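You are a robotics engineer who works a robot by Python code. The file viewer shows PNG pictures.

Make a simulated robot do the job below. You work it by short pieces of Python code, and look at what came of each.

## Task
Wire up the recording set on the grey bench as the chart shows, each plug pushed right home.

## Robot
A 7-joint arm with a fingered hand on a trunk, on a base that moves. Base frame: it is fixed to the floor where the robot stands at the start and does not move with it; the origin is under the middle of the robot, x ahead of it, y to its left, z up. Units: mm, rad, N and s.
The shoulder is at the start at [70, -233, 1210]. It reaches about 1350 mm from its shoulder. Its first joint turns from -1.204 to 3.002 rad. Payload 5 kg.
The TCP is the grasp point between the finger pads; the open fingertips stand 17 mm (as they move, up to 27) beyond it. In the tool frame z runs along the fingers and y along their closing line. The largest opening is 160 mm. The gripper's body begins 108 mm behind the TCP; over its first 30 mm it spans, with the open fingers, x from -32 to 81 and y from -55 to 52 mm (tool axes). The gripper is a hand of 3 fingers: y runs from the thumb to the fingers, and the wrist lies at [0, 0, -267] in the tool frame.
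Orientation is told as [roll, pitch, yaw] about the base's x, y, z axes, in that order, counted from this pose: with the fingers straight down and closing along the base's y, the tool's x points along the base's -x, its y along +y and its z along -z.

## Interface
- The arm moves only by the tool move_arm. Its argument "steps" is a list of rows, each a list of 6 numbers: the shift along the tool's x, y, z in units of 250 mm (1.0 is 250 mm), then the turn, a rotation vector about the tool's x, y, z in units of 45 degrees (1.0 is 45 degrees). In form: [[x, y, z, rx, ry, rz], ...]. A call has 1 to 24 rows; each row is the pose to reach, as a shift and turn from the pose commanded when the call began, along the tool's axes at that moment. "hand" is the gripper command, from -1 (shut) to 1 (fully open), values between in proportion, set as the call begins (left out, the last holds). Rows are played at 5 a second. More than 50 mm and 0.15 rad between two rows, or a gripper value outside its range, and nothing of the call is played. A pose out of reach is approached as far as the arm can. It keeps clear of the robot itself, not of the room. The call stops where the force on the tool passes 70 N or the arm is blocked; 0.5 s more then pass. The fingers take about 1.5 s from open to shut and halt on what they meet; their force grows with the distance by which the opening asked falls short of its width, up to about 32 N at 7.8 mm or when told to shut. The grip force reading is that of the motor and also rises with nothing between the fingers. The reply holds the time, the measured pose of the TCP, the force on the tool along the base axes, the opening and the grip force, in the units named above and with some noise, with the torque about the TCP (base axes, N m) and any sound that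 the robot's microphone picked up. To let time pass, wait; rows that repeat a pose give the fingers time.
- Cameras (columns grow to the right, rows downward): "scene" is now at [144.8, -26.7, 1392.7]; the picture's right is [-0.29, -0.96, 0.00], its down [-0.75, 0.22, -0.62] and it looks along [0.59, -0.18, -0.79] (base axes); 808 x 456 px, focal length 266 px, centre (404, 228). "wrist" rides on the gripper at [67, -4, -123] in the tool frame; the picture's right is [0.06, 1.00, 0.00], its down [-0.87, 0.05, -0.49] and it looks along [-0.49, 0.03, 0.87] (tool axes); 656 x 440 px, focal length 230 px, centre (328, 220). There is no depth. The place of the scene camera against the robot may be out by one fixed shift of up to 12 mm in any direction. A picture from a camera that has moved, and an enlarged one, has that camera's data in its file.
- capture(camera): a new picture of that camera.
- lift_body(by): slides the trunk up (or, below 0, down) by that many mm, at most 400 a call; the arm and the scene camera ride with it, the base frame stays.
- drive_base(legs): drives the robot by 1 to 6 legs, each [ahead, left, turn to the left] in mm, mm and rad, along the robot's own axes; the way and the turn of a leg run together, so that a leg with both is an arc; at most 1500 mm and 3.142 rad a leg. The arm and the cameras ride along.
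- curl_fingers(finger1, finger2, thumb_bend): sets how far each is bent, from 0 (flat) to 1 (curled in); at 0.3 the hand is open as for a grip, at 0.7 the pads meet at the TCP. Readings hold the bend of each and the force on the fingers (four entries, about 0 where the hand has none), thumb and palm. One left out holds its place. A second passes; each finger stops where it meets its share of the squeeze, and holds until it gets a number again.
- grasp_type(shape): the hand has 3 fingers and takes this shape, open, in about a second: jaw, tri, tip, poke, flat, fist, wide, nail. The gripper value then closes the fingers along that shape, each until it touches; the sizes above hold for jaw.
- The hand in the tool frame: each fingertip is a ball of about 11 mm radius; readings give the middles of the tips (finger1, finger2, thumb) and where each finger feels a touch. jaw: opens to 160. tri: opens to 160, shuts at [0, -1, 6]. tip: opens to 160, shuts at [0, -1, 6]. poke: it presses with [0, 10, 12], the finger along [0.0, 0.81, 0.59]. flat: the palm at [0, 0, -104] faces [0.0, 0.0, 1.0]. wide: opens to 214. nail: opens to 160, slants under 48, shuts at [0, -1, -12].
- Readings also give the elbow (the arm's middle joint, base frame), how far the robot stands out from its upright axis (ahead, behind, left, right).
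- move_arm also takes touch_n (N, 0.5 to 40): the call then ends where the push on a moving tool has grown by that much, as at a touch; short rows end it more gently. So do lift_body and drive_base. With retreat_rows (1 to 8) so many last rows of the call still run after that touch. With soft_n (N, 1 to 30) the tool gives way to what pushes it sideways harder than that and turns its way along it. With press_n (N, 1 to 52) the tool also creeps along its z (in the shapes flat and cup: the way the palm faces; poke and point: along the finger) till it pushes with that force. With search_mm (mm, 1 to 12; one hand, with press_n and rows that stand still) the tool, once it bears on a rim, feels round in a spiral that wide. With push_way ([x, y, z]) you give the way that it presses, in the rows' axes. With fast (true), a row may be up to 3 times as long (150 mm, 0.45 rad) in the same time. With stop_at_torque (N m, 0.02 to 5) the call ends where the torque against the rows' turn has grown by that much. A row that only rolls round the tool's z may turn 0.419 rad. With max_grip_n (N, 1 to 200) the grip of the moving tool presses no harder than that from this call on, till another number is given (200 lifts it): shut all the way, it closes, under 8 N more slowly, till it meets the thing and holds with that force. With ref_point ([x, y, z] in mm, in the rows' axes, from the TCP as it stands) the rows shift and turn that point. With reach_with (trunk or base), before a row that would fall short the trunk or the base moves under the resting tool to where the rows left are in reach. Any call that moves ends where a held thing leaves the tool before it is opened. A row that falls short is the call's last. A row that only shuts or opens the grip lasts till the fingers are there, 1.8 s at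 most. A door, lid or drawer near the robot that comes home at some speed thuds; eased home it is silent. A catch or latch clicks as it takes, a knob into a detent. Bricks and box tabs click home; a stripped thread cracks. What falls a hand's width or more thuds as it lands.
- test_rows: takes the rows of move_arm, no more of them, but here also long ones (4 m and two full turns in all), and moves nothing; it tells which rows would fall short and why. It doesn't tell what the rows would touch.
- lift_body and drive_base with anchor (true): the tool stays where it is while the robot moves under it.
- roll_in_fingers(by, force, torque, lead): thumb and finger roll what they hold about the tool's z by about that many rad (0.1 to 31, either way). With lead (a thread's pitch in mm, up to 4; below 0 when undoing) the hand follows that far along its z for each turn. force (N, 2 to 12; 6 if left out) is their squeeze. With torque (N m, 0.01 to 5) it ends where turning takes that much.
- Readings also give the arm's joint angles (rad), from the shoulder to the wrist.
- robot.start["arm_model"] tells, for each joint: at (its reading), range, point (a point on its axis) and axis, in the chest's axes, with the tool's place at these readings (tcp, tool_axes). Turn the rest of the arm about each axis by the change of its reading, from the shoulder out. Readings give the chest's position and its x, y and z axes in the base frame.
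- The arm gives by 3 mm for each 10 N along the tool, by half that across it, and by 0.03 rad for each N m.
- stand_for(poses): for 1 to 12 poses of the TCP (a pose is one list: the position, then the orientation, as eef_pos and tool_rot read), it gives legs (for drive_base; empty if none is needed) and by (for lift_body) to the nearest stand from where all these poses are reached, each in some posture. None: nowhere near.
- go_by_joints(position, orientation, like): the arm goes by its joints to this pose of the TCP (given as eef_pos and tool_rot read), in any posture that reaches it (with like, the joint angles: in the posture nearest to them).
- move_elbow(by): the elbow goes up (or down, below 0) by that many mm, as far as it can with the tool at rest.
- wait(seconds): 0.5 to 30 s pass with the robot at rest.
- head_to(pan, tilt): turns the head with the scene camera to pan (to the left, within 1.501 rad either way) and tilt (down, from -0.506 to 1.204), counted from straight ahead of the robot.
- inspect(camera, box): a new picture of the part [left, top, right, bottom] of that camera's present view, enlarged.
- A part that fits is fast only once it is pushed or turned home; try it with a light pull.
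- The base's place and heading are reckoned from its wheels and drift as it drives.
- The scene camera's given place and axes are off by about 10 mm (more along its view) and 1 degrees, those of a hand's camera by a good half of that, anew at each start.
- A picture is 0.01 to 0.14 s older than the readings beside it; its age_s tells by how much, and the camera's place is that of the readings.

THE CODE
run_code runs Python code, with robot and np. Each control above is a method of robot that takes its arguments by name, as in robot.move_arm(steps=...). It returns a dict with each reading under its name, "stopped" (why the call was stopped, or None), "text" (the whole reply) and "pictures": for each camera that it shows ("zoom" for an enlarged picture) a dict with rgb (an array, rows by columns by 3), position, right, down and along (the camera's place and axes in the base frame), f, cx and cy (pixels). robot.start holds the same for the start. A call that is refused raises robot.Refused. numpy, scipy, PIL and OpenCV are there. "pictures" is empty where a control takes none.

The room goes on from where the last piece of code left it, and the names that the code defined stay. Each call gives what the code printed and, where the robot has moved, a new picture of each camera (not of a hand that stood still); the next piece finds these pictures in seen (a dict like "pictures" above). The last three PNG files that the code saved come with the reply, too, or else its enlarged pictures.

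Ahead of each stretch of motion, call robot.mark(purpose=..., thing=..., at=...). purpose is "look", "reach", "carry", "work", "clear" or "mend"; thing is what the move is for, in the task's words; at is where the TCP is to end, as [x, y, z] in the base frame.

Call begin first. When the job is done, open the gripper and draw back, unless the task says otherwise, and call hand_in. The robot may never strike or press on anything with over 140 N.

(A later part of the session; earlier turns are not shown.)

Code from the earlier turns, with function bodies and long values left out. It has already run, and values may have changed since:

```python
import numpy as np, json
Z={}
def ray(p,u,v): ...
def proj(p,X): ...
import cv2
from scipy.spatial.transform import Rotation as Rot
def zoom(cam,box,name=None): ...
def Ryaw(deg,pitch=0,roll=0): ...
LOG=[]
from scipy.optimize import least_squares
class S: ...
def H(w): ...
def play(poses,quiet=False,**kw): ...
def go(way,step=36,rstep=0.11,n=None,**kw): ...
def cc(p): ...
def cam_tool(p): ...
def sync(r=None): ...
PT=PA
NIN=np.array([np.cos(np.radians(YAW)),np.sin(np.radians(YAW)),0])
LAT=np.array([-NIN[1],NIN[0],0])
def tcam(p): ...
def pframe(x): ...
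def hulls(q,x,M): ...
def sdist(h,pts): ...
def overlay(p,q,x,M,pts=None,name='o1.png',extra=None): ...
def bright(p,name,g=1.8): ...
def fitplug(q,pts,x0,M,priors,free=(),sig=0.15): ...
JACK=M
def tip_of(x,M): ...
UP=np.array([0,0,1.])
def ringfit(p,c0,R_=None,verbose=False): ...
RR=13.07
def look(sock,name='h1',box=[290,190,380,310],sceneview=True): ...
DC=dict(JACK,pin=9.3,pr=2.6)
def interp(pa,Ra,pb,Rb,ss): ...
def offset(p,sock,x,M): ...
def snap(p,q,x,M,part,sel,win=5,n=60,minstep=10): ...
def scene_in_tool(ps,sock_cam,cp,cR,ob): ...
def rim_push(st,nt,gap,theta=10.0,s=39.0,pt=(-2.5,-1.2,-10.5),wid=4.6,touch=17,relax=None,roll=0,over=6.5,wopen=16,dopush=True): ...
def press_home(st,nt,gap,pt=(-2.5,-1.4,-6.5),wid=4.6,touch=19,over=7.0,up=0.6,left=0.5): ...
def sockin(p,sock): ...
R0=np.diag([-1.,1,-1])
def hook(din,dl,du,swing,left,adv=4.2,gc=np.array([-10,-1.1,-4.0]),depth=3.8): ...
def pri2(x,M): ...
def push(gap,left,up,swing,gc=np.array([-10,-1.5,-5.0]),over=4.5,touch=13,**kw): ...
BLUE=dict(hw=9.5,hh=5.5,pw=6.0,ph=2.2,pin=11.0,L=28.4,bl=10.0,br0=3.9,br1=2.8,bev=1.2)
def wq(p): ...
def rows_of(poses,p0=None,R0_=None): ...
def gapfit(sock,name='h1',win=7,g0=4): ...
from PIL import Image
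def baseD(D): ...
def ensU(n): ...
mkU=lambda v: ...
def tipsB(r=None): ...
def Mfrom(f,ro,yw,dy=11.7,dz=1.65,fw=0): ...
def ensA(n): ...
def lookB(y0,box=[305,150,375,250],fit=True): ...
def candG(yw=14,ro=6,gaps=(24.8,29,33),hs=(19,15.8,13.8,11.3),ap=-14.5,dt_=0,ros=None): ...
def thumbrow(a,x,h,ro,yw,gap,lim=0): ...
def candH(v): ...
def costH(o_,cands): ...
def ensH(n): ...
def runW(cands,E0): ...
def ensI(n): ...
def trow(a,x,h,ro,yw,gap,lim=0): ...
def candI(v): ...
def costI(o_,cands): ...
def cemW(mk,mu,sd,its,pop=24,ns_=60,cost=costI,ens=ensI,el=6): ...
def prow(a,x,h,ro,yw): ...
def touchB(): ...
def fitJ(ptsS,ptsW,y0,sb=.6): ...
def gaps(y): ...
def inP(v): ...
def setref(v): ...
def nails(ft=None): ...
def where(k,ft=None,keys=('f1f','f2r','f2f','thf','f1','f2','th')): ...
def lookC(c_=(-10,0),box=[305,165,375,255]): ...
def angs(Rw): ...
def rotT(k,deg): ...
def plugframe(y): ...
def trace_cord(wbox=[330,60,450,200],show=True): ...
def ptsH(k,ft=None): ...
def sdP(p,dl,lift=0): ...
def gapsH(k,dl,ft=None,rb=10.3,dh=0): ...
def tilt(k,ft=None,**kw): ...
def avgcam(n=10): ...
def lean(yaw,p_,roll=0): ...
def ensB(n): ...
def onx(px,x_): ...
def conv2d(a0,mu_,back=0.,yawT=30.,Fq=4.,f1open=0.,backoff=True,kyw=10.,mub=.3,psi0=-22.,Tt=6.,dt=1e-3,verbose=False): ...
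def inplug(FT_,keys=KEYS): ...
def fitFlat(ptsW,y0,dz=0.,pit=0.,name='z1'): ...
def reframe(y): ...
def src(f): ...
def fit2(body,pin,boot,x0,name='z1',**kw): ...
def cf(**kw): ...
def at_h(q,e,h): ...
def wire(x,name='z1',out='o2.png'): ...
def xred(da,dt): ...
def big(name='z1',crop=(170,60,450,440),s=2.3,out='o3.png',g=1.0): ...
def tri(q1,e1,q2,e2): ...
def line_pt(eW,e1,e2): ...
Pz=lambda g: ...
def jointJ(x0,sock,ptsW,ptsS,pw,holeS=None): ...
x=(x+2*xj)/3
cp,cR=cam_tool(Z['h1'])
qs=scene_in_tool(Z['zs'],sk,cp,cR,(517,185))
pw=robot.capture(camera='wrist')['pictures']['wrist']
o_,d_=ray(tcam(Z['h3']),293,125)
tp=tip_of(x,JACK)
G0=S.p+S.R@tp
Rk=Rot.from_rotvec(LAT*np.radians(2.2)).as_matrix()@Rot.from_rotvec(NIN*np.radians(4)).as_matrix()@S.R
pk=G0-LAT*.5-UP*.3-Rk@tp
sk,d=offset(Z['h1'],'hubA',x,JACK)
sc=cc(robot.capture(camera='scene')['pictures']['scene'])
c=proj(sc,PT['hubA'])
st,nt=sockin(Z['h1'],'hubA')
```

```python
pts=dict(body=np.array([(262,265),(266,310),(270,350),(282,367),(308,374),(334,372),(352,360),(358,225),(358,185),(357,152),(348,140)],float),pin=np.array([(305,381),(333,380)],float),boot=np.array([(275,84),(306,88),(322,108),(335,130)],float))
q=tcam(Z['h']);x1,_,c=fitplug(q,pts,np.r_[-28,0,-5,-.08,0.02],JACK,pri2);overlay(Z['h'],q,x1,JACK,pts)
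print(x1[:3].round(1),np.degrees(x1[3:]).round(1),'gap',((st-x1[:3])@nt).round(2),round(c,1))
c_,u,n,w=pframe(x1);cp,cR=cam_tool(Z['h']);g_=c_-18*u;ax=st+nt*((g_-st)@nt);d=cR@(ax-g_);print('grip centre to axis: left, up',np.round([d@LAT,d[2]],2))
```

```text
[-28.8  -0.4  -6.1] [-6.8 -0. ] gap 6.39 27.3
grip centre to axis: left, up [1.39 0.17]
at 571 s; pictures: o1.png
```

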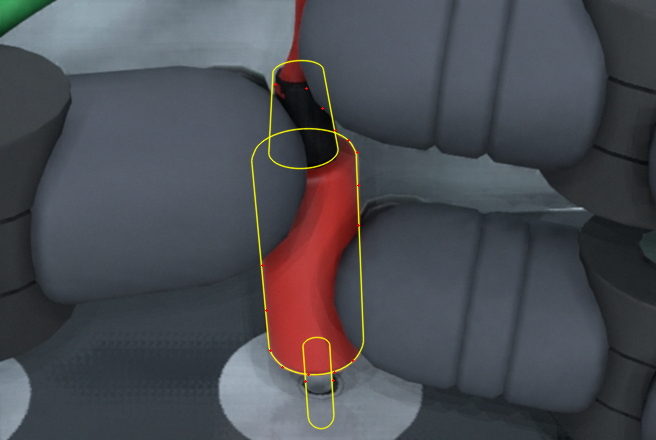

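```python
r=push(6.4,1.7,0.6,4.5,hand=-1,max_grip_n=18)
zoom('wrist',[305,190,365,280],'h');bright(Z['h'],'h.png',1.5);look('hubA')
st,nt=sockin(Z['h1'],'hubA');print(st.round(1),np.degrees([np.arctan2(-nt[1],-nt[0]),np.arcsin(nt[2])]).round(1))
```

```text
stopped: stopped in row 10: the force on the tool changed by as much as was asked; the commanded pose now lies on the row's line, as far along as the tool got
t=573.9; eef_pos=[758.5, -60.6, 796.7]; tool_rot=[0.07, 0.007, 0.086]; wrist_force=[-2.4, -1.1, 2.1]; ft_torque=[-0.02, -0.05, -0.16]; width=0.2; gripper_force=18.1; finger forces=[1.6, 8.1, 0.0, 0.0, 25.4, 0.0]; fingertips=[[15.1, 5.4, -10.9], [-14.8, 10.5, -12.4], [-0.5, -15.4, -13.1]]; joint angles=[1.78, 0.452, -1.979, 1.763, -1.166, 0.154, 1.216]; elbow=[580.6, -448.2, 1299.1]
cmd [758.5 -60.6 796.7] [4.01 0.4  4.93] meas-cmd [0. 0. 0.] [0. 0. 0.]
EXTRA ['touch: [[8.7, -1.5, -5.2], [-11.9, 2.0, -4.9], [-2.1, -7.9, -5.3]]', "joints allow a turn about the tool's z of: [1.745, -4.363]", 'heard: snap', "stopped in row 10: the force on the tool changed by as much as was asked; the commanded pose now lies on the row's line, as far along as the tool got"]
ring pts 53 inliers 53 rms 0.033
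[-28.2  -3.2  -6. ] [ 1.3 -0.5]
at 574 s; pictures: scene, wrist, h.png, h1.png, h1s.png
```

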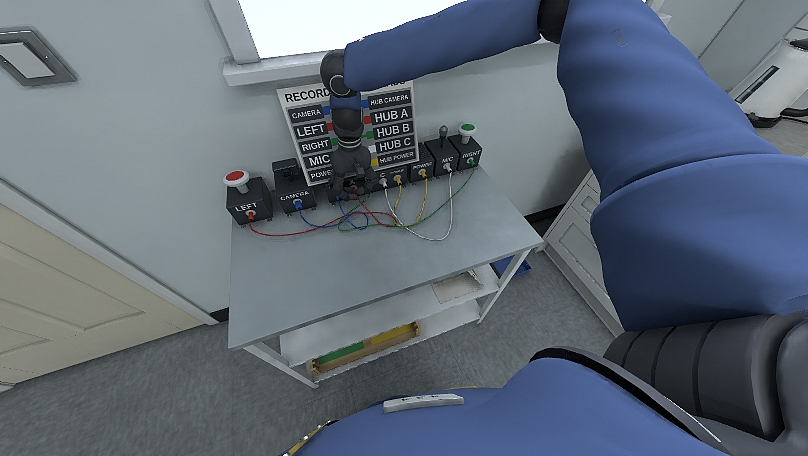

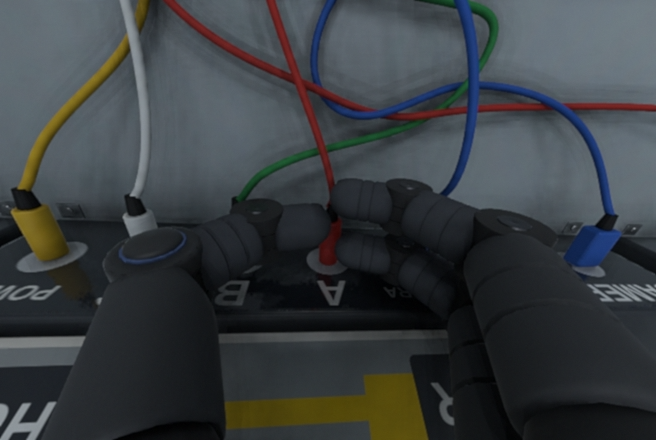

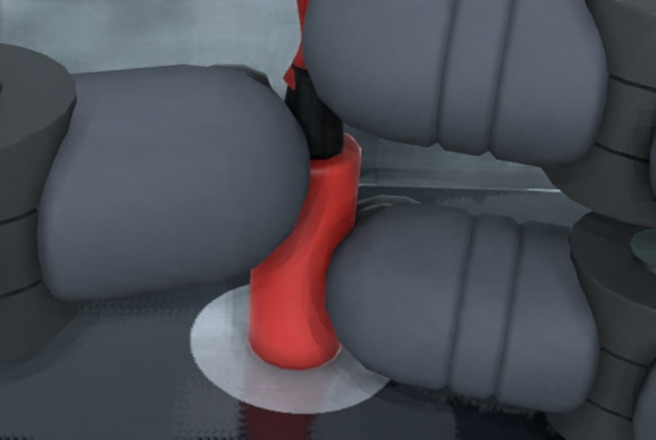

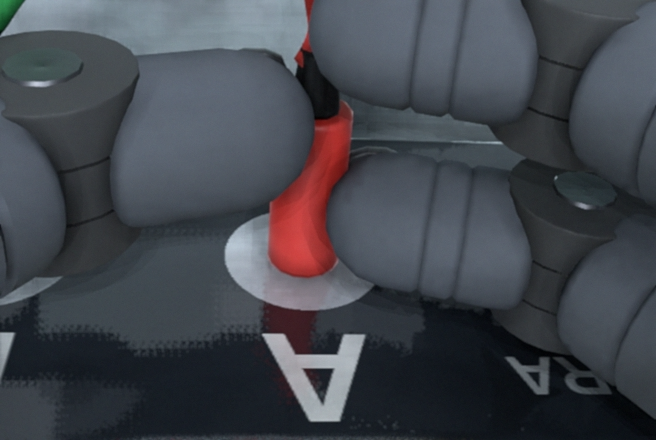

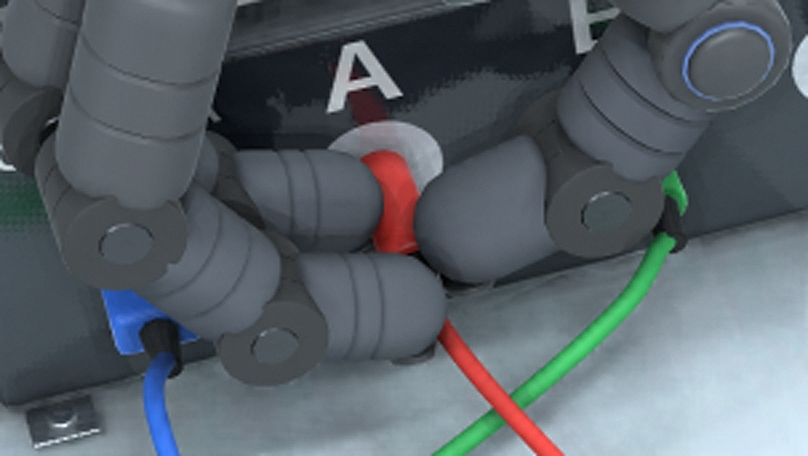

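```python
F_=np.array(S.last['wrist_force']);Pm=S.p+NIN*min(0,F_@NIN)*0.3+UP*.5;Rp=S.R.copy()
pe=Pm-NIN*26+UP*40;Re=Ryaw(5)
robot.mark(purpose='clear',thing=S.thing,at=[float(v) for v in pe])
Rm=lambda s:interp(pe,Rp,pe,Re,(s,))[0][1]
r=play([(Pm,Rp),(Pm+UP*1.5,Rp),(Pm+UP*5-NIN*.7,Rp),(Pm+UP*12-NIN*2.5,Rm(.2)),(Pm+UP*23-NIN*9,Rm(.5)),(Pm+UP*34-NIN*19,Rm(.85)),(pe,Re)],hand=H(11),max_grip_n=200)
sync()
for k in ('hubA','hubCAM','hubB'):
    c=proj(cc(S.w),PT[k]-NIN*12);print(k,np.round(c))
zoom('wrist',[220,190,450,310],'h4');bright(Z['h4'],'h4.png',1.7)
```

```text
stopped: None
t=576.3; eef_pos=[732.1, -61.9, 838.2]; tool_rot=[0.006, -0.01, 0.09]; wrist_force=[0.0, -0.1, -0.3]; ft_torque=[-0.03, -0.01, 0.02]; width=11.6; gripper_force=0.1; finger forces=[0.0, 0.1, 0.1, 0.0, 0.1, 0.0]; fingertips=[[14.6, 16.1, -12.2], [-15.8, 16.0, -12.3], [0.1, -16.3, -12.9]]; joint angles=[1.84, 0.443, -1.957, 1.847, -1.243, 0.148, 1.293]; elbow=[577.2, -442.3, 1330.7]
cmd [731.8 -62.2 837.2] [0. 0. 5.] meas-cmd [0.3 0.3 1. ] [ 0.39 -0.54  0.16]
EXTRA ["joints allow a turn about the tool's z of: [1.745, -4.363]"]
hubA [327. 239.]
hubCAM [388. 243.]
hubB [264. 235.]
at 576 s; pictures: scene, wrist, h4.png
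```

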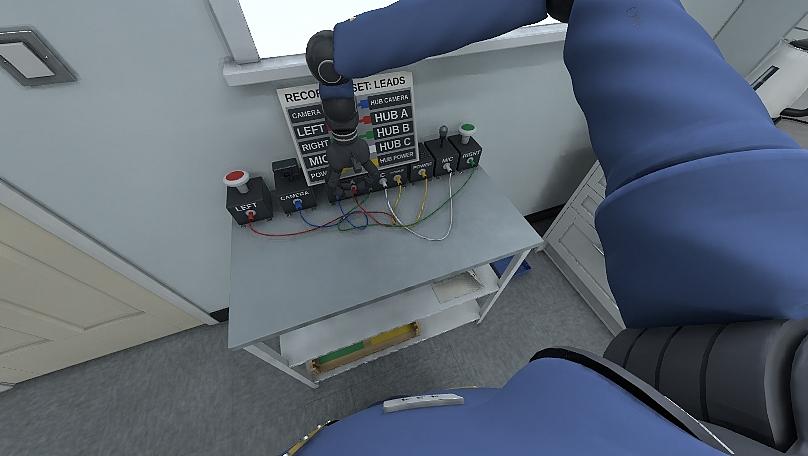

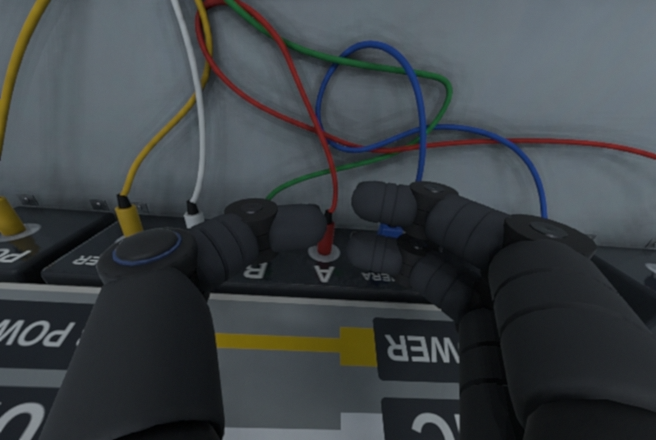

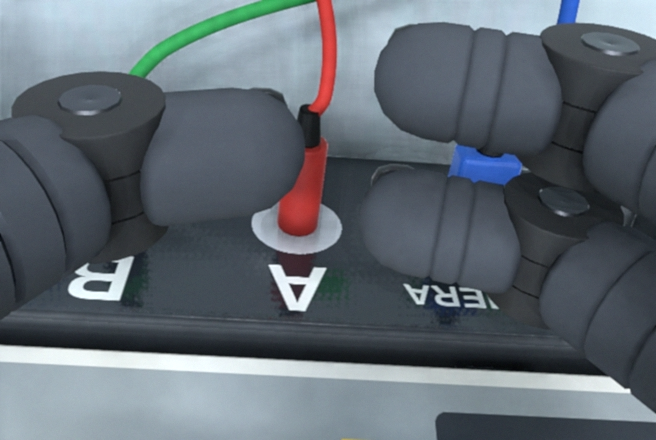

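```python
pe=np.array([690,-112,868.]);robot.mark(purpose='clear',thing='red lead plug',at=[470.,-380.,930.])
r=play(interp(S.p,S.R,pe,Ryaw(3.5),(.25,.6,.88,1))[:2],hand=H(30),quiet=True) if False else None
r=play([(p_+UP*d,R_) for (p_,R_),d in zip(interp(S.p,S.R,pe,Ryaw(3.5),(.15,.4,.65,.85,.96,1,1)),(5,7,5,2,0,0,0))],hand=1)
sync()
zoom('wrist',[190,200,470,330],'h4');bright(Z['h4'],'h4.png',1.7)
for k in ('hubCAM','hubA','hubB','hubC','hubP'): print(k,np.round(proj(cc(S.w),PT[k]-NIN*12)))
```

```text
stopped: None
t=577.7; eef_pos=[691.2, -111.7, 869.4]; tool_rot=[0.005, -0.003, 0.068]; wrist_force=[0.3, -0.7, 0.0]; ft_torque=[0.01, -0.01, -0.02]; width=159.9; gripper_force=0.2; finger forces=[0.0, 0.0, 0.1, 0.0, 0.0, 0.1]; fingertips=[[14.8, 89.7, 6.2], [-14.8, 90.0, 6.0], [-0.3, -91.5, 5.6]]; joint angles=[1.948, 0.532, -2.023, 1.99, -1.208, 0.185, 1.351]; elbow=[542.9, -488.0, 1373.5]
cmd [ 690. -112.  868.] [0.  0.  3.5] meas-cmd [1.2 0.3 1.4] [ 0.3  -0.15  0.4 ]
EXTRA ["joints allow a turn about the tool's z of: [1.571, -4.363]"]
hubCAM [419. 264.]
hubA [370. 262.]
hubB [321. 260.]
hubC [271. 257.]
hubP [220. 255.]
at 578 s; pictures: scene, wrist, h4.png
```

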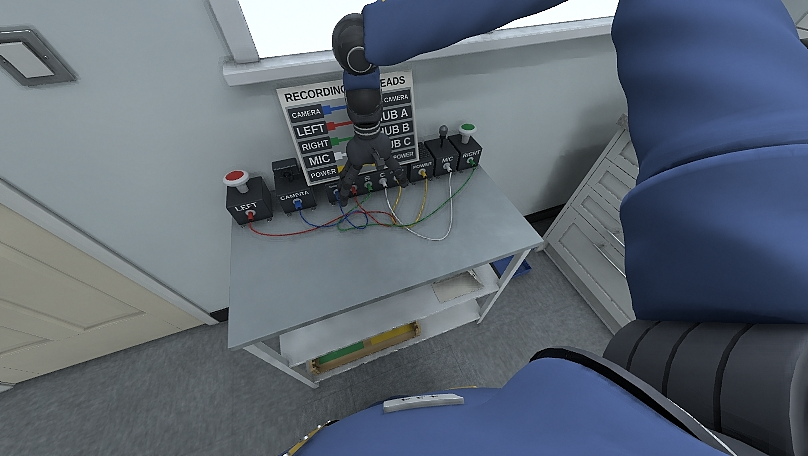

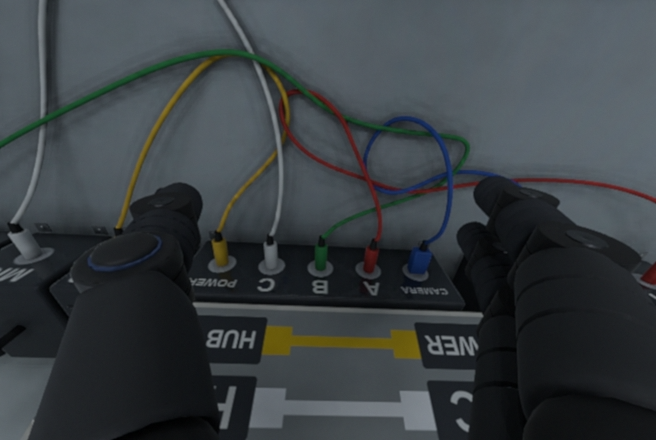

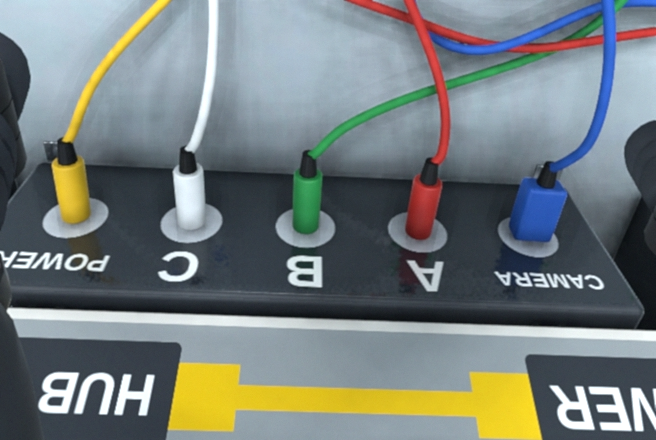

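```python
def seatcheck(cam,sock,M,half=(20,26),out=None):
    full=cc(robot.capture(camera=cam)['pictures'][cam]);c=proj(full,PT[sock]-NIN*13)
    p_=zoom(cam,[c[0]-half[0],c[1]-half[1],c[0]+half[0],c[1]+half[1]]);sk=ringfit(p_,PT[sock]);q=wq(p_)
    # plug on the socket's axis: gap, yaw and droop are free
    def X(y):
        hd=np.radians(3.5+y[1]);u=np.array([np.cos(hd),np.sin(hd),y[2]*np.pi/180]);sh=sk-u*y[0]
        x_=np.r_[R0.T@sh,-hd,-np.radians(y[2])];return np.r_[x_,0.] if M is BLUE else x_
    y=np.array([0.,0,0])
    for w_ in (9,5,3):
        P_=np.array(snap(p_,q,X(y),M,'body',[(0,0,1e4,1e4)],n=110,win=w_))
        s=least_squares(lambda d:np.r_[sdist(hulls(q,X(d-100),M)['body'],P_),(d[2]-100)/1.0],y+100,diff_step=2e-4,loss='cauchy');y=s.x-100
    overlay(p_,q,X(y),M,dict(body=P_),name='_t.png');print(cam,sock,'gap %.2f  yaw %.1f  tilt %.1f'%tuple(y),'n',len(P_),'cost %.0f'%s.cost)
    return np.array(Image.open('_t.png').convert('RGB'))
ims=[seatcheck('wrist',k,M_) for k,M_ in (('hubP',DC),('hubC',JACK),('hubB',JACK),('hubA',JACK),('hubCAM',BLUE))]
import os;os.remove('_t.png')
Image.fromarray(np.hstack([im[:,im.shape[1]//2-130:im.shape[1]//2+130] for im in ims])).save('seats.png')
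```

```text
wrist hubP gap 0.47  yaw -2.0  tilt 2.1 n 87 cost 27
wrist hubC gap 0.32  yaw -0.6  tilt -1.3 n 92 cost 14
wrist hubB gap 0.50  yaw 0.6  tilt -0.7 n 96 cost 8
wrist hubA gap -0.07  yaw -0.5  tilt -0.9 n 94 cost 24
wrist hubCAM gap 1.26  yaw -0.4  tilt 0.4 n 88 cost 26
at 578 s; pictures: seats.png
```

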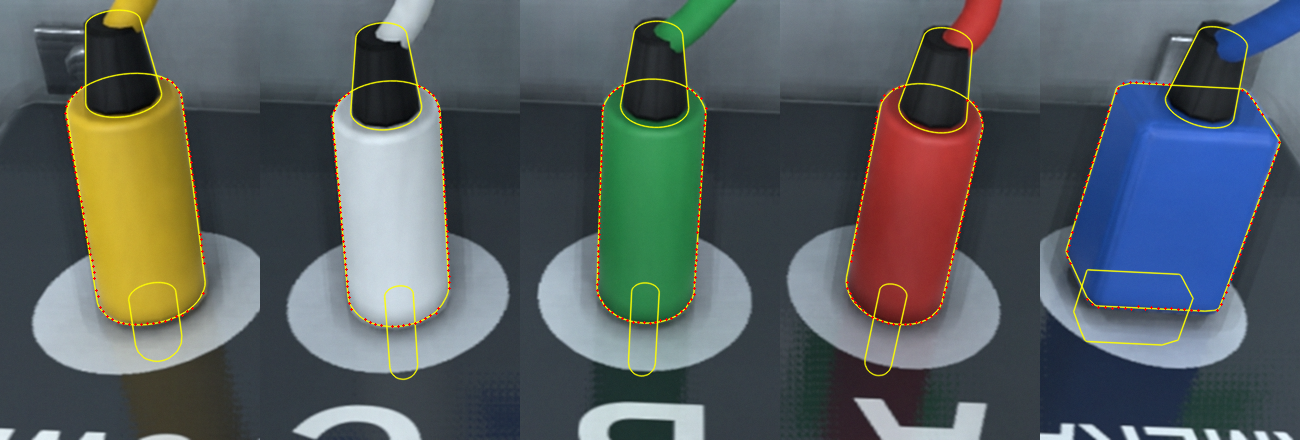

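```python
full=cc(robot.capture(camera='wrist')['pictures']['wrist']);SK={}
for k in ('hubP','hubC','hubB','hubA','hubCAM'):
    c=proj(full,PT[k]-NIN*13);p_=zoom('wrist',[c[0]-22,c[1]-26,c[0]+22,c[1]+26]);Z['s_'+k]=p_;SK[k]=ringfit(p_,PT[k],verbose=True);d=SK[k]-PT['hubB'];print(k,np.round([d@NIN,d@LAT,d[2]],2))
p_=Z['s_hubCAM'];q=cc(p_);im=np.clip(p_['rgb']*1.6,0,255).astype(np.uint8).copy()
for a in np.linspace(0,2*np.pi,60): cv2.circle(im,tuple(int(round(v-.5)) for v in proj(q,SK['hubCAM']+RR*(LAT*np.cos(a)+UP*np.sin(a)))),1,(255,0,0),-1)
Image.fromarray(im).save('ring.png')
Z['h1']=p_;xg,st,nt=gapfit('hubCAM',g0=.5)
```

```text
ring pts 75 inliers 75 rms 0.044
hubP [   0.02 -100.21   -1.42]
ring pts 77 inliers 75 rms 0.05
hubC [  0.05 -50.11  -1.48]
ring pts 75 inliers 75 rms 0.043
hubB [ 0.11  0.01 -1.54]
ring pts 74 inliers 74 rms 0.041
hubA [ 0.1  50.14 -1.56]
ring pts 64 inliers 63 rms 0.027
hubCAM [  0.55 100.63  -2.06]
ring pts 64 inliers 63 rms 0.027
shoulder [-98.4  93.6  66.7] [ 1.1 -1.4  0.5] GAP 1.55 cost 29.0 152
at 578 s; pictures: ring.png, o1.png
```

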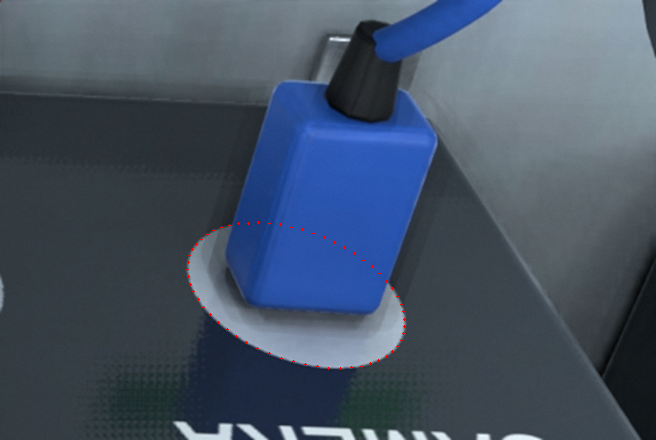

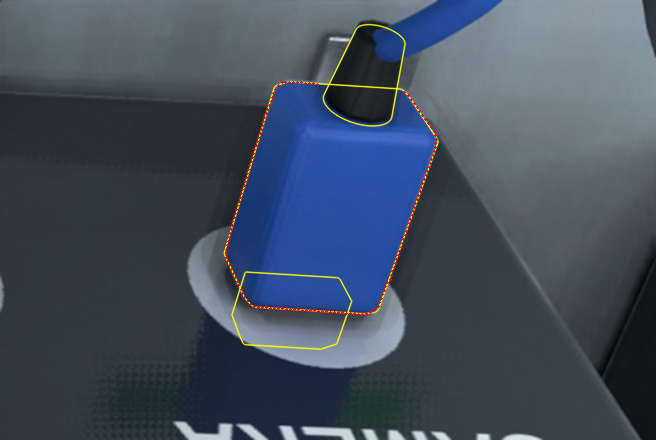

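```python
ims=[]
for k,M_ in (('LEFT',JACK),('CAM',BLUE),('hubCAM',BLUE),('hubA',JACK),('hubB',JACK),('POWER',DC),('MIC',JACK),('RIGHT',JACK)):
    try: ims.append(seatcheck('scene',k,M_,half=(12,12)))
    except Exception as e: print(k,e)
if os.path.exists('_t.png'): os.remove('_t.png')
cut=lambda im:im[60:400,im.shape[1]//2-150:im.shape[1]//2+150]
Image.fromarray(np.vstack([np.hstack([cut(im) for im in ims[:4]]),np.hstack([cut(im) for im in ims[4:8]])])).save('seats.png')
for i,r_ in enumerate(LOG):
    if 'heard' in r_['text']: print(i,r_['t'],[l for l in r_['text'].split('\n') if 'heard' in l],np.round(r_['eef_pos']))
```

```text
scene LEFT gap -0.21  yaw 0.8  tilt 1.1 n 97 cost 9
scene CAM gap 0.65  yaw 3.0  tilt 1.8 n 100 cost 20
scene hubCAM gap 0.58  yaw -2.7  tilt 3.1 n 52 cost 11
scene hubA gap -0.11  yaw -0.8  tilt 0.5 n 96 cost 12
scene hubB gap 0.03  yaw 0.6  tilt 2.4 n 99 cost 10
scene POWER gap -0.31  yaw -0.6  tilt -0.2 n 98 cost 5
scene MIC gap 0.76  yaw -1.5  tilt -1.3 n 94 cost 7
scene RIGHT gap -0.25  yaw -0.2  tilt 0.7 n 96 cost 10
23 51.8 ['heard: snap'] [ 768. -162.  794.]
40 103.3 ['heard: snap'] [ 762. -212.  792.]
51 125.8 ['heard: snap'] [ 772. -396.  796.]
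61 146.6 ['heard: snap'] [ 777. -302.  799.]
77 183.3 ['heard: snap'] [ 785. -487.  799.]
87 203.5 ['heard: snap'] [ 765. -111.  798.]
103 241.3 ['heard: snap'] [744. 248. 797.]
152 343.6 ['heard: snap'] [750. 110. 806.]
235 546.5 ['heard: snap'] [760. -14. 807.]
248 573.9 ['heard: snap'] [758. -61. 797.]
at 578 s; pictures: seats.png
```

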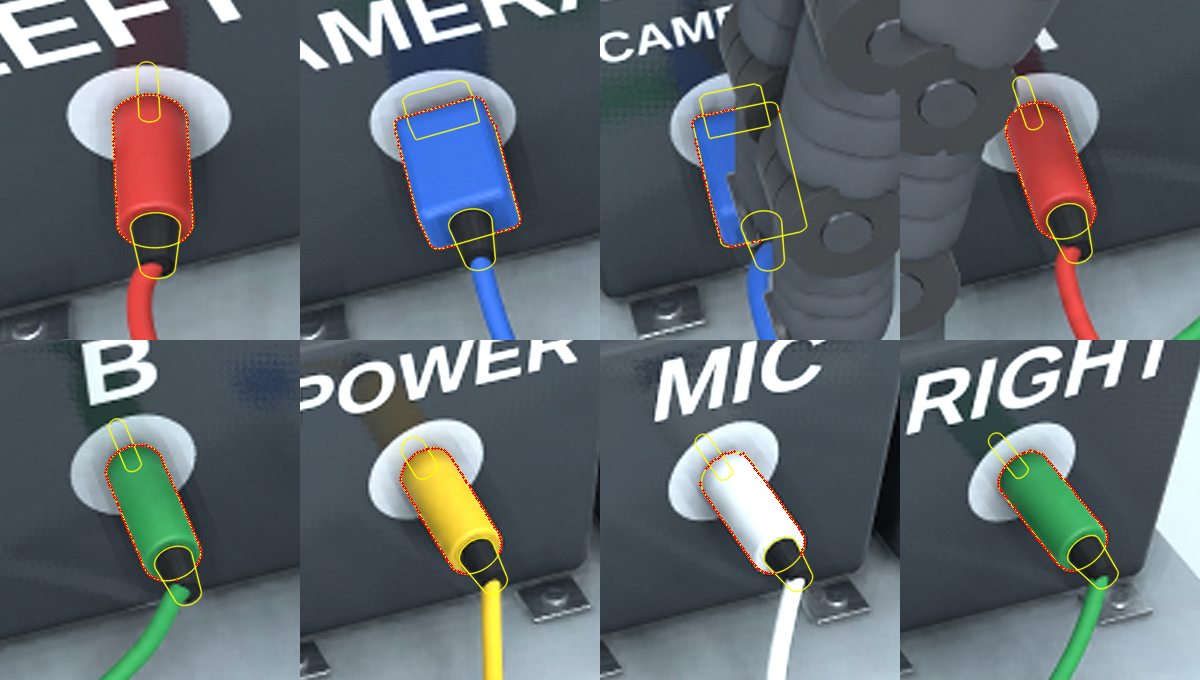

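```python
sc=cc(robot.capture(camera='scene')['pictures']['scene']);c=proj(sc,PT['hubCAM']);zoom('scene',[c[0]-9,c[1]-6,c[0]+11,c[1]+14],'h1s');bright(Z['h1s'],'h1s.png',1.4)
big('h1s',crop=(290,90,490,300),s=4,out='o3.png')
c=proj(full,PT['hubCAM']-NIN*3);zoom('wrist',[c[0]-17,c[1]-13,c[0]+17,c[1]+13],'h2');big('h2',crop=(100,40,560,400),s=2,out='h2.png',g=.8)
```

```text
at 578 s; pictures: h1s.png, o3.png, h2.png
```

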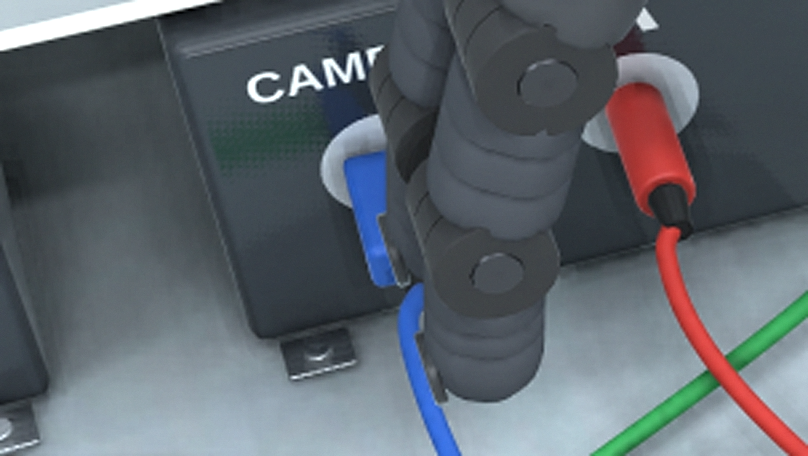

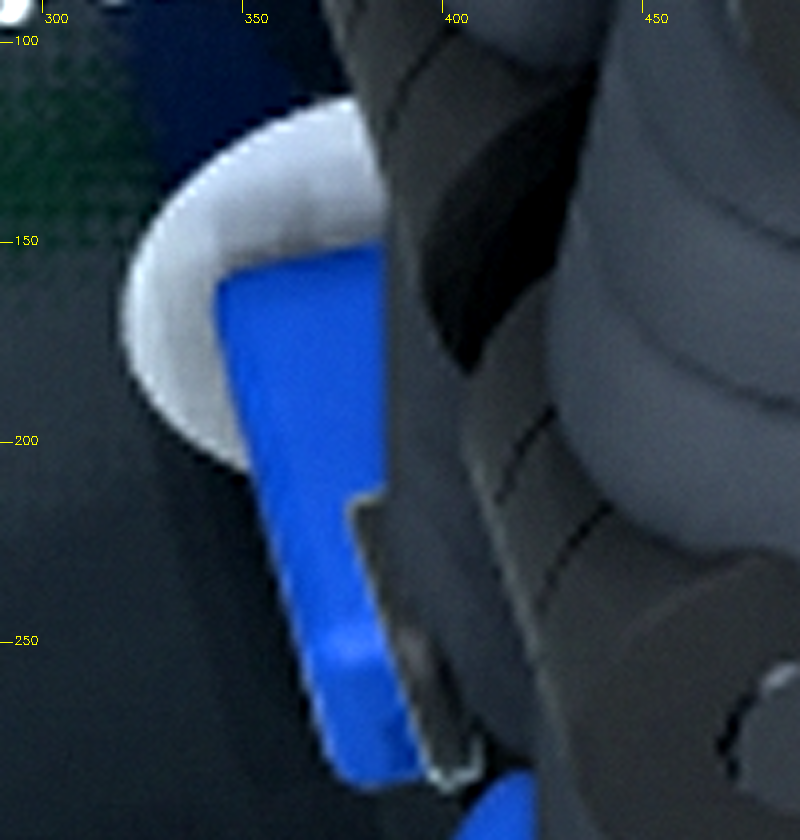

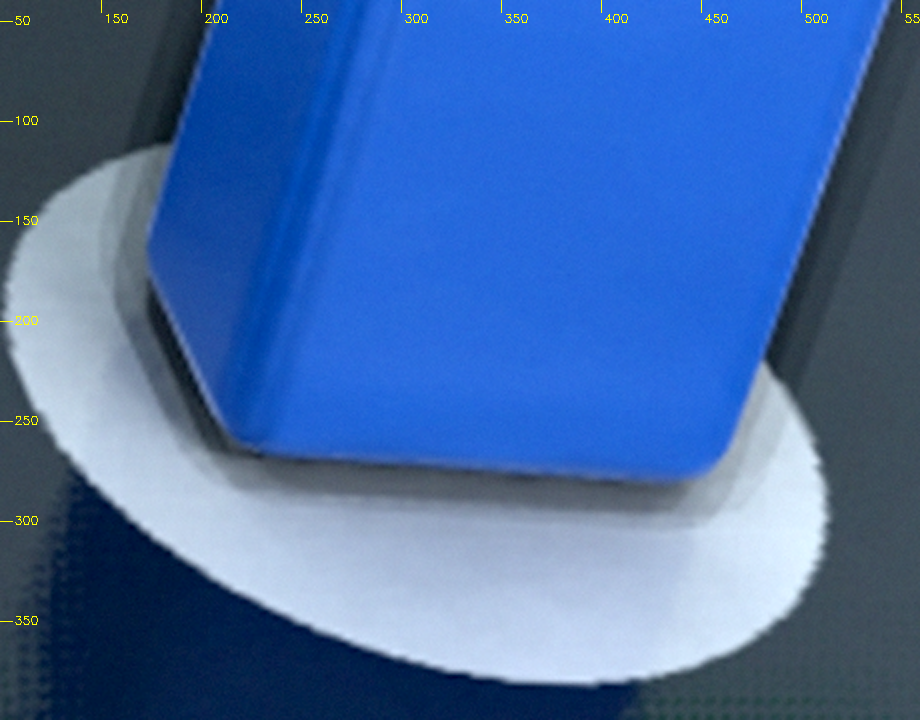

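```python
def viewrel(p_,sock):
    sk=ringfit(p_,PT[sock]);q=wq(p_);q['position']=q['position']-R0.T@sk;return q
def Xw(y):   # gap, left, up of the shoulder; yaw, tilt, roll in degrees
    hd=np.radians(3.5+y[3]);return np.r_[R0.T@(-NIN*y[0]+LAT*y[1]+UP*y[2]),-hd,-np.radians(y[4]),np.radians(y[5])]
def bluepts(p_,q,x_,win=6):
    g=p_['rgb'].astype(np.float32);b=cv2.GaussianBlur(g[...,2]-(g[...,0]+g[...,1])/2,(0,0),1.0);thr=.5*np.percentile(b[b>25],40)
    m=(b>thr).astype(np.uint8);cs,_=cv2.findContours(m,cv2.RETR_EXTERNAL,cv2.CHAIN_APPROX_NONE);P_=np.vstack([c_[:,0] for c_ in cs]).astype(float)+.5
    d=sdist(hulls(q,x_,BLUE)['body'],P_);return P_[abs(d)<win][::3]
pW,pS=Z['s_hubCAM'],Z['h1s'];qW_,qS_=viewrel(pW,'hubCAM'),viewrel(pS,'hubCAM');y=np.array([1.,0,-.3,0,2,0])
for win in (9,5,3.5):
    PW=np.array(snap(pW,qW_,Xw(y),BLUE,'body',[(0,0,1e4,1e4)],n=140,win=win));PS=np.array(snap(pS,qS_,Xw(y),BLUE,'body',[(330,140,383,205),(330,205,374,292),(374,275,392,292)],n=200,win=win))
    f=lambda y:np.r_[sdist(hulls(qW_,Xw(y),BLUE)['body'],PW),sdist(hulls(qS_,Xw(y),BLUE)['body'],PS),y[1]/.15,(y[2]+8.8*np.sin(np.radians(y[4])))/.1]
    s=least_squares(lambda d:f(d-100),y+100,diff_step=2e-4,loss='soft_l1');y=s.x-100
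print('hub blue: gap, left, up, yaw, tilt, roll',y.round(2),round(s.cost,1),len(PW),len(PS))
overlay(pW,qW_,Xw(y),BLUE,dict(body=PW));overlay(pS,qS_,Xw(y),BLUE,dict(body=PS),name='o2.png')
c=proj(sc,PT['CAM']);pC=zoom('scene',[c[0]-9,c[1]-6,c[0]+11,c[1]+14]);qC=viewrel(pC,'CAM');y1=np.array([1.,0,-.3,0,2,0])
for win in (9,5,3.5):
    PC=np.array(snap(pC,qC,Xw(y1),BLUE,'body',[(0,0,1e4,1e4)],n=200,win=win))
    f=lambda y:np.r_[sdist(hulls(qC,Xw(y),BLUE)['body'],PC),y[1]/.15,(y[2]+8.8*np.sin(np.radians(y[4])))/.1]
    s=least_squares(lambda d:f(d-100),y1+100,diff_step=2e-4,loss='soft_l1');y1=s.x-100
print('camera blue',y1.round(2),round(s.cost,1));overlay(pC,qC,Xw(y1),BLUE,dict(body=PC),name='o3.png')
```

```text
hub blue: gap, left, up, yaw, tilt, roll [ 0.37  0.34 -0.4  -1.5   2.66  1.99] 67.2 116 87
camera blue [ 0.28 -0.07 -0.31  2.77  2.08 -2.09] 23.6
at 578 s; pictures: o1.png, o2.png, o3.png
```

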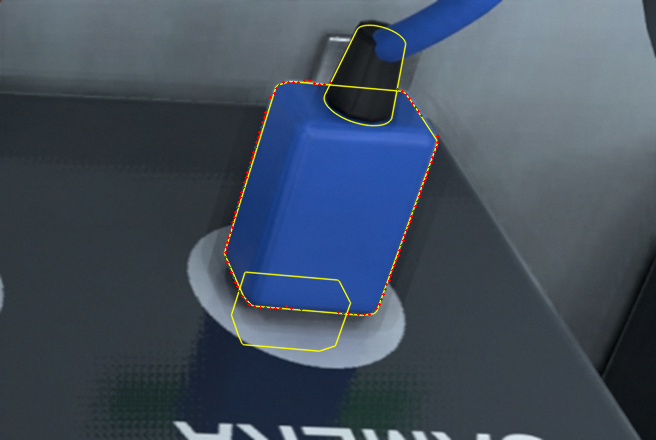

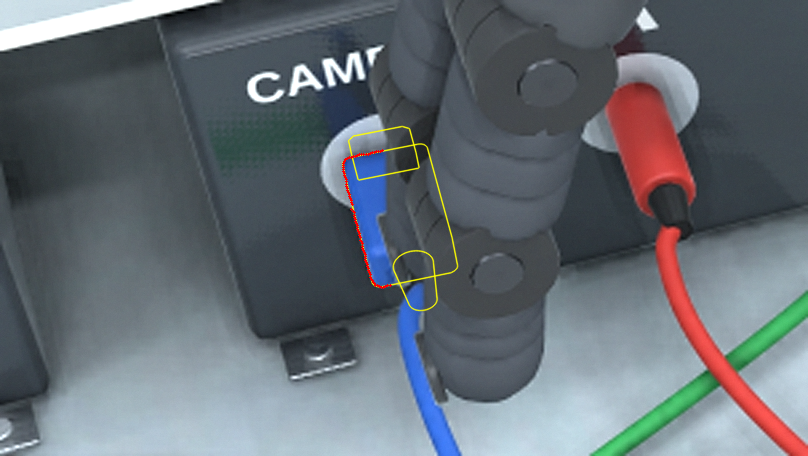

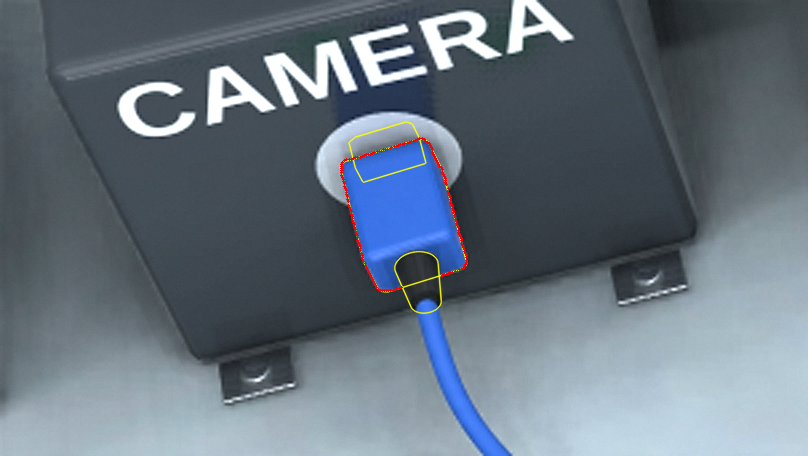

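```python
pe=np.array([470,-370,935.])
t_=robot.test_rows(steps=rows_of([(np.array([600,-200,905.]),Ryaw(3.5)),(pe,Ryaw(3.5))]));print(t_['text'][:200])
robot.mark(purpose='clear',thing='red lead plug',at=[float(v) for v in pe])
if 'every row is in reach' in t_['text']: r=go([([600,-200,905],Ryaw(3.5)),(pe,Ryaw(3.5))])
zoom('scene',[215,55,495,255],'fin');bright(Z['fin'],'fin.png',1.2)
zoom('scene',[222,170,372,240],'finL');bright(Z['finL'],'finL.png',1.3)
zoom('scene',[345,135,495,205],'finR');bright(Z['finR'],'finR.png',1.3)
```

```text
every row is in reach
fingertips at the last pose, as now bent (base frame): [[452.0, -283.0, 929.0], [482.0, -281.0, 929.0], [479.0, -463.0, 930.0]]
stopped: None
t=580.4; eef_pos=[472.0, -371.5, 934.4]; tool_rot=[0.006, -0.003, 0.068]; wrist_force=[0.0, 0.4, 0.1]; ft_torque=[0.0, -0.03, 0.01]; width=159.8; gripper_force=0.0; finger forces=[0.0, 0.0, 0.0, 0.0, 0.0, 0.0]; fingertips=[[14.9, 91.1, 6.0], [-15.1, 91.5, 7.3], [0.5, -92.1, 5.2]]; joint angles=[2.307, 1.18, -2.175, 2.485, -1.417, 0.225, 1.175]; elbow=[263.0, -743.5, 1349.4]
cmd [ 470. -370.  935.] [0.  0.  3.5] meas-cmd [ 2.  -1.5 -0.6] [ 0.35 -0.15  0.4 ]
EXTRA ["joints allow a turn about the tool's z of: [1.745, -4.014]"]
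at 580 s; pictures: scene, wrist, fin.png, finL.png, finR.png
```

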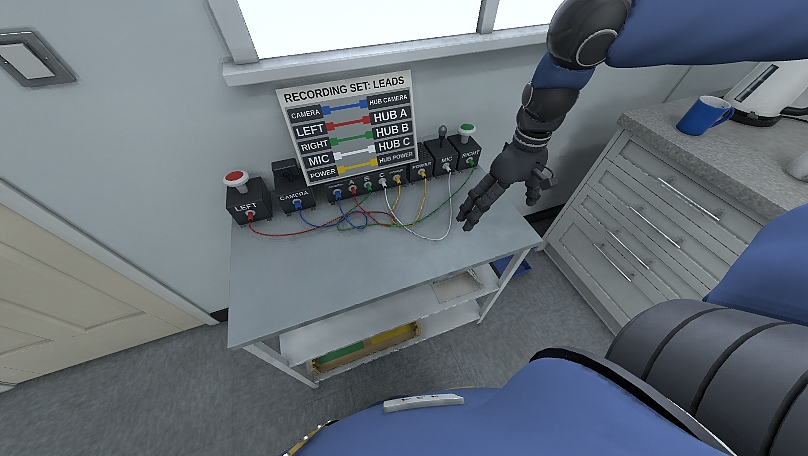

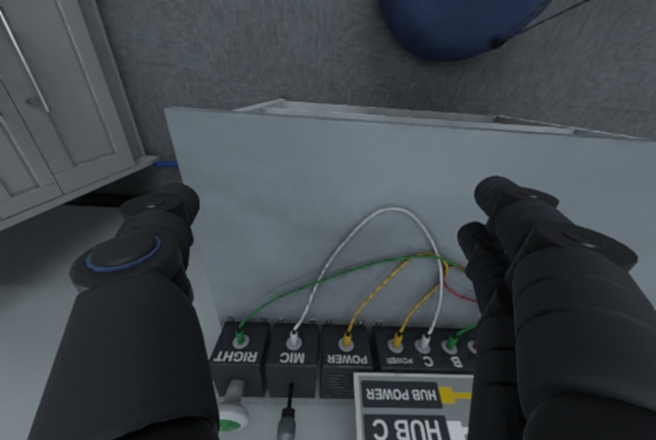

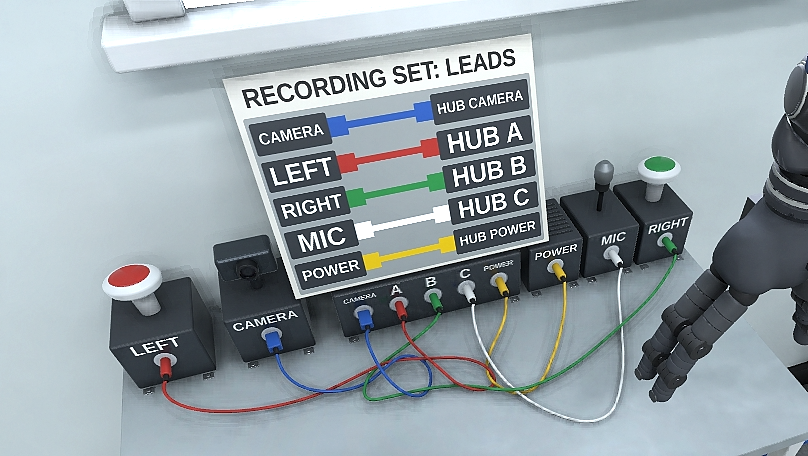

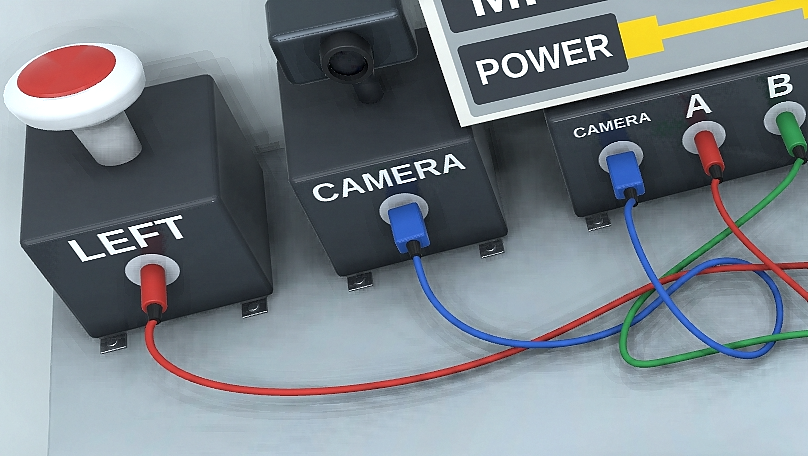

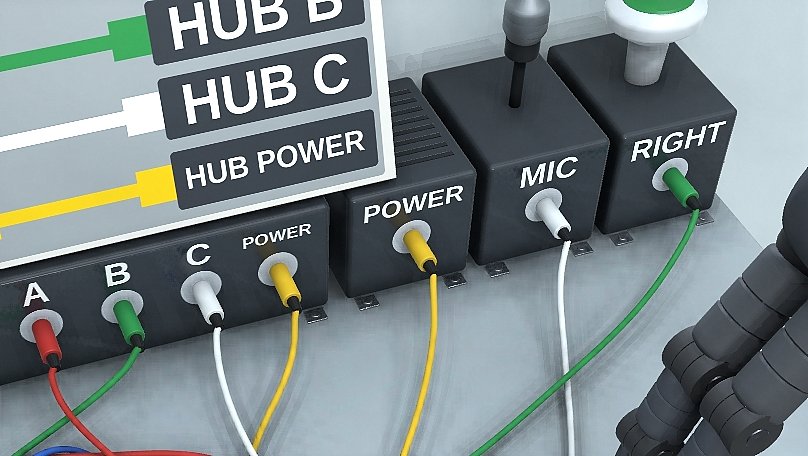

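```python
ims=[seatcheck('scene',k,M_,half=(12,12)) for k,M_ in (('LEFT',JACK),('CAM',BLUE),('hubCAM',BLUE),('hubA',JACK),('hubB',JACK),('hubC',JACK),('hubP',DC),('POWER',DC),('MIC',JACK),('RIGHT',JACK))]
for k,M_ in (('MIC',JACK),('RIGHT',JACK),('POWER',DC),('hubC',JACK)): seatcheck('wrist',k,M_,half=(13,15))
os.remove('_t.png')
Image.fromarray(np.vstack([np.hstack([cut(im) for im in ims[:5]]),np.hstack([cut(im) for im in ims[5:]])])).save('seats.png')
now=robot.capture(camera='scene')['pictures']['scene']['rgb'];Image.fromarray(np.vstack([robot.start['pictures']['scene']['rgb'],now])).save('cmp.png')
```

```text
scene LEFT gap -0.20  yaw 0.8  tilt 1.1 n 97 cost 8
scene CAM gap 0.65  yaw 3.0  tilt 1.8 n 98 cost 18
scene hubCAM gap 0.51  yaw -2.4  tilt 4.0 n 82 cost 16
scene hubA gap -0.40  yaw -0.7  tilt 0.8 n 98 cost 10
scene hubB gap -0.02  yaw 0.5  tilt 2.3 n 98 cost 8
scene hubC gap 0.33  yaw -0.3  tilt -0.6 n 95 cost 8
scene hubP gap 0.46  yaw -1.6  tilt 2.6 n 97 cost 15
scene POWER gap -0.32  yaw -0.7  tilt -0.2 n 100 cost 7
scene MIC gap 0.68  yaw -1.4  tilt -1.2 n 94 cost 7
scene RIGHT gap -0.25  yaw -0.3  tilt 0.6 n 97 cost 9
wrist MIC gap -0.31  yaw -0.1  tilt 1.0 n 96 cost 14
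wrist RIGHT gap -1.25  yaw 0.4  tilt 2.6 n 81 cost 15
wrist POWER gap -0.25  yaw -0.8  tilt -0.0 n 99 cost 13
wrist hubC gap 0.20  yaw 0.4  tilt -0.0 n 86 cost 14
at 580 s; pictures: seats.png, cmp.png
```

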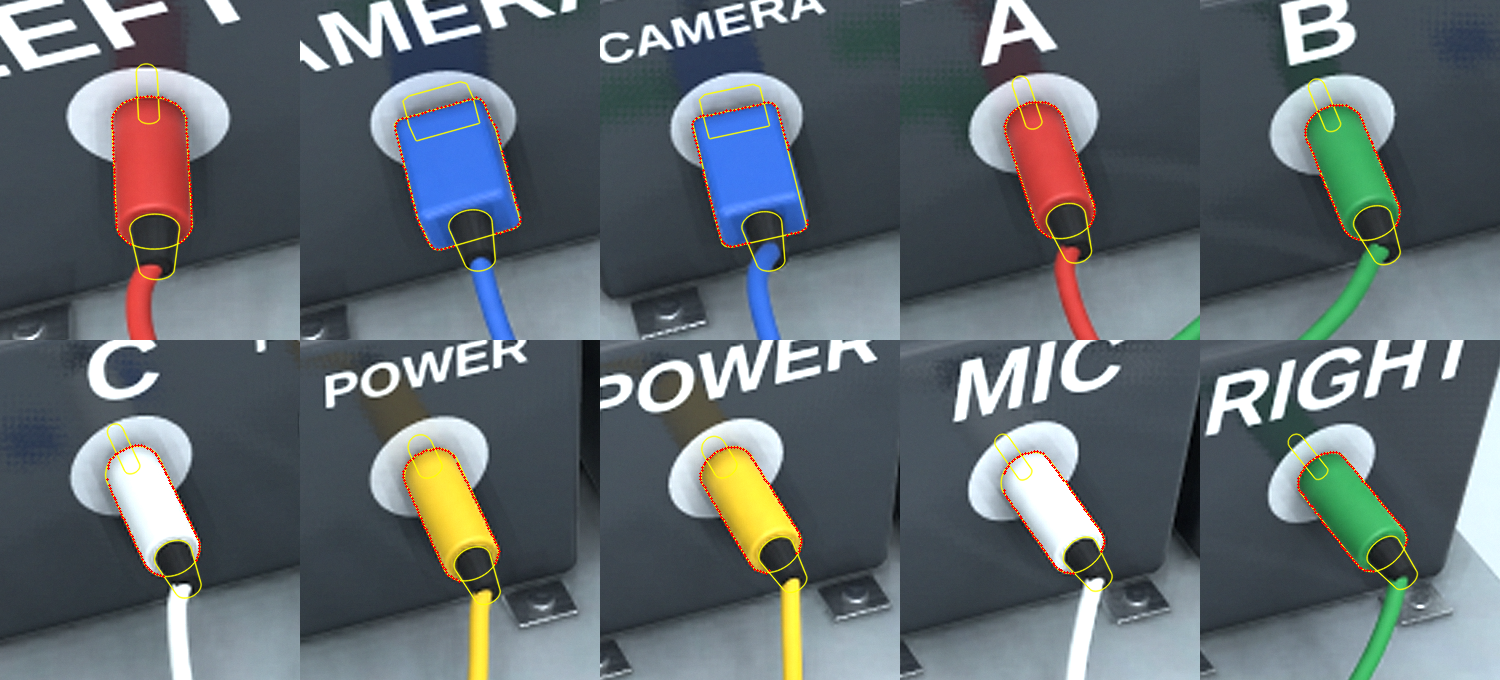

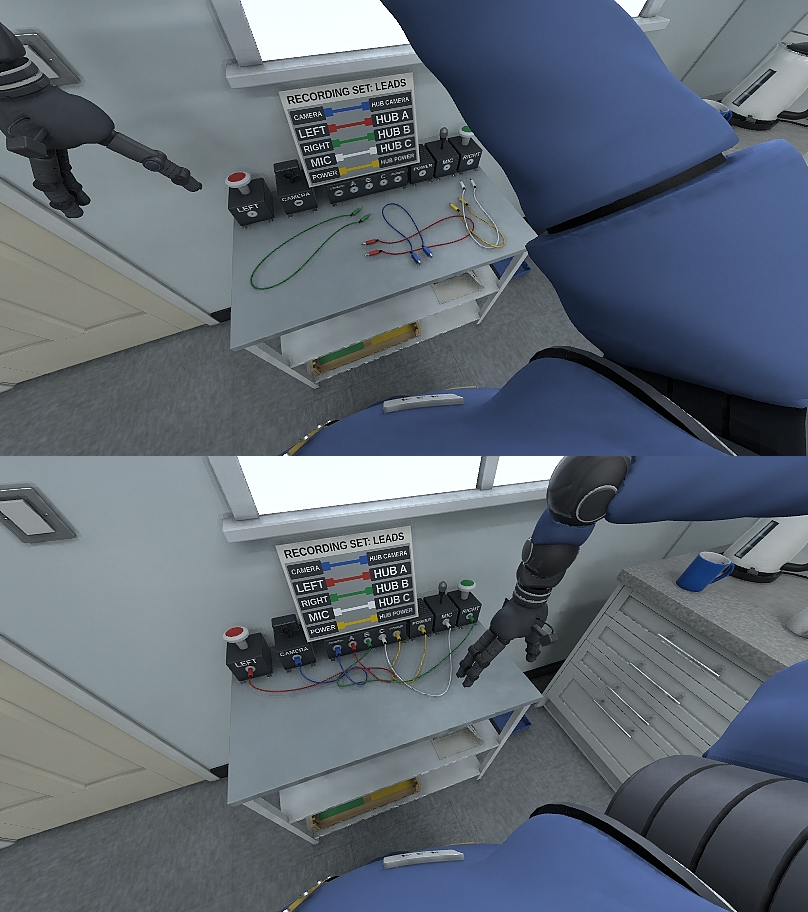

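Request:
hand_in()

```text
Handed in.
```

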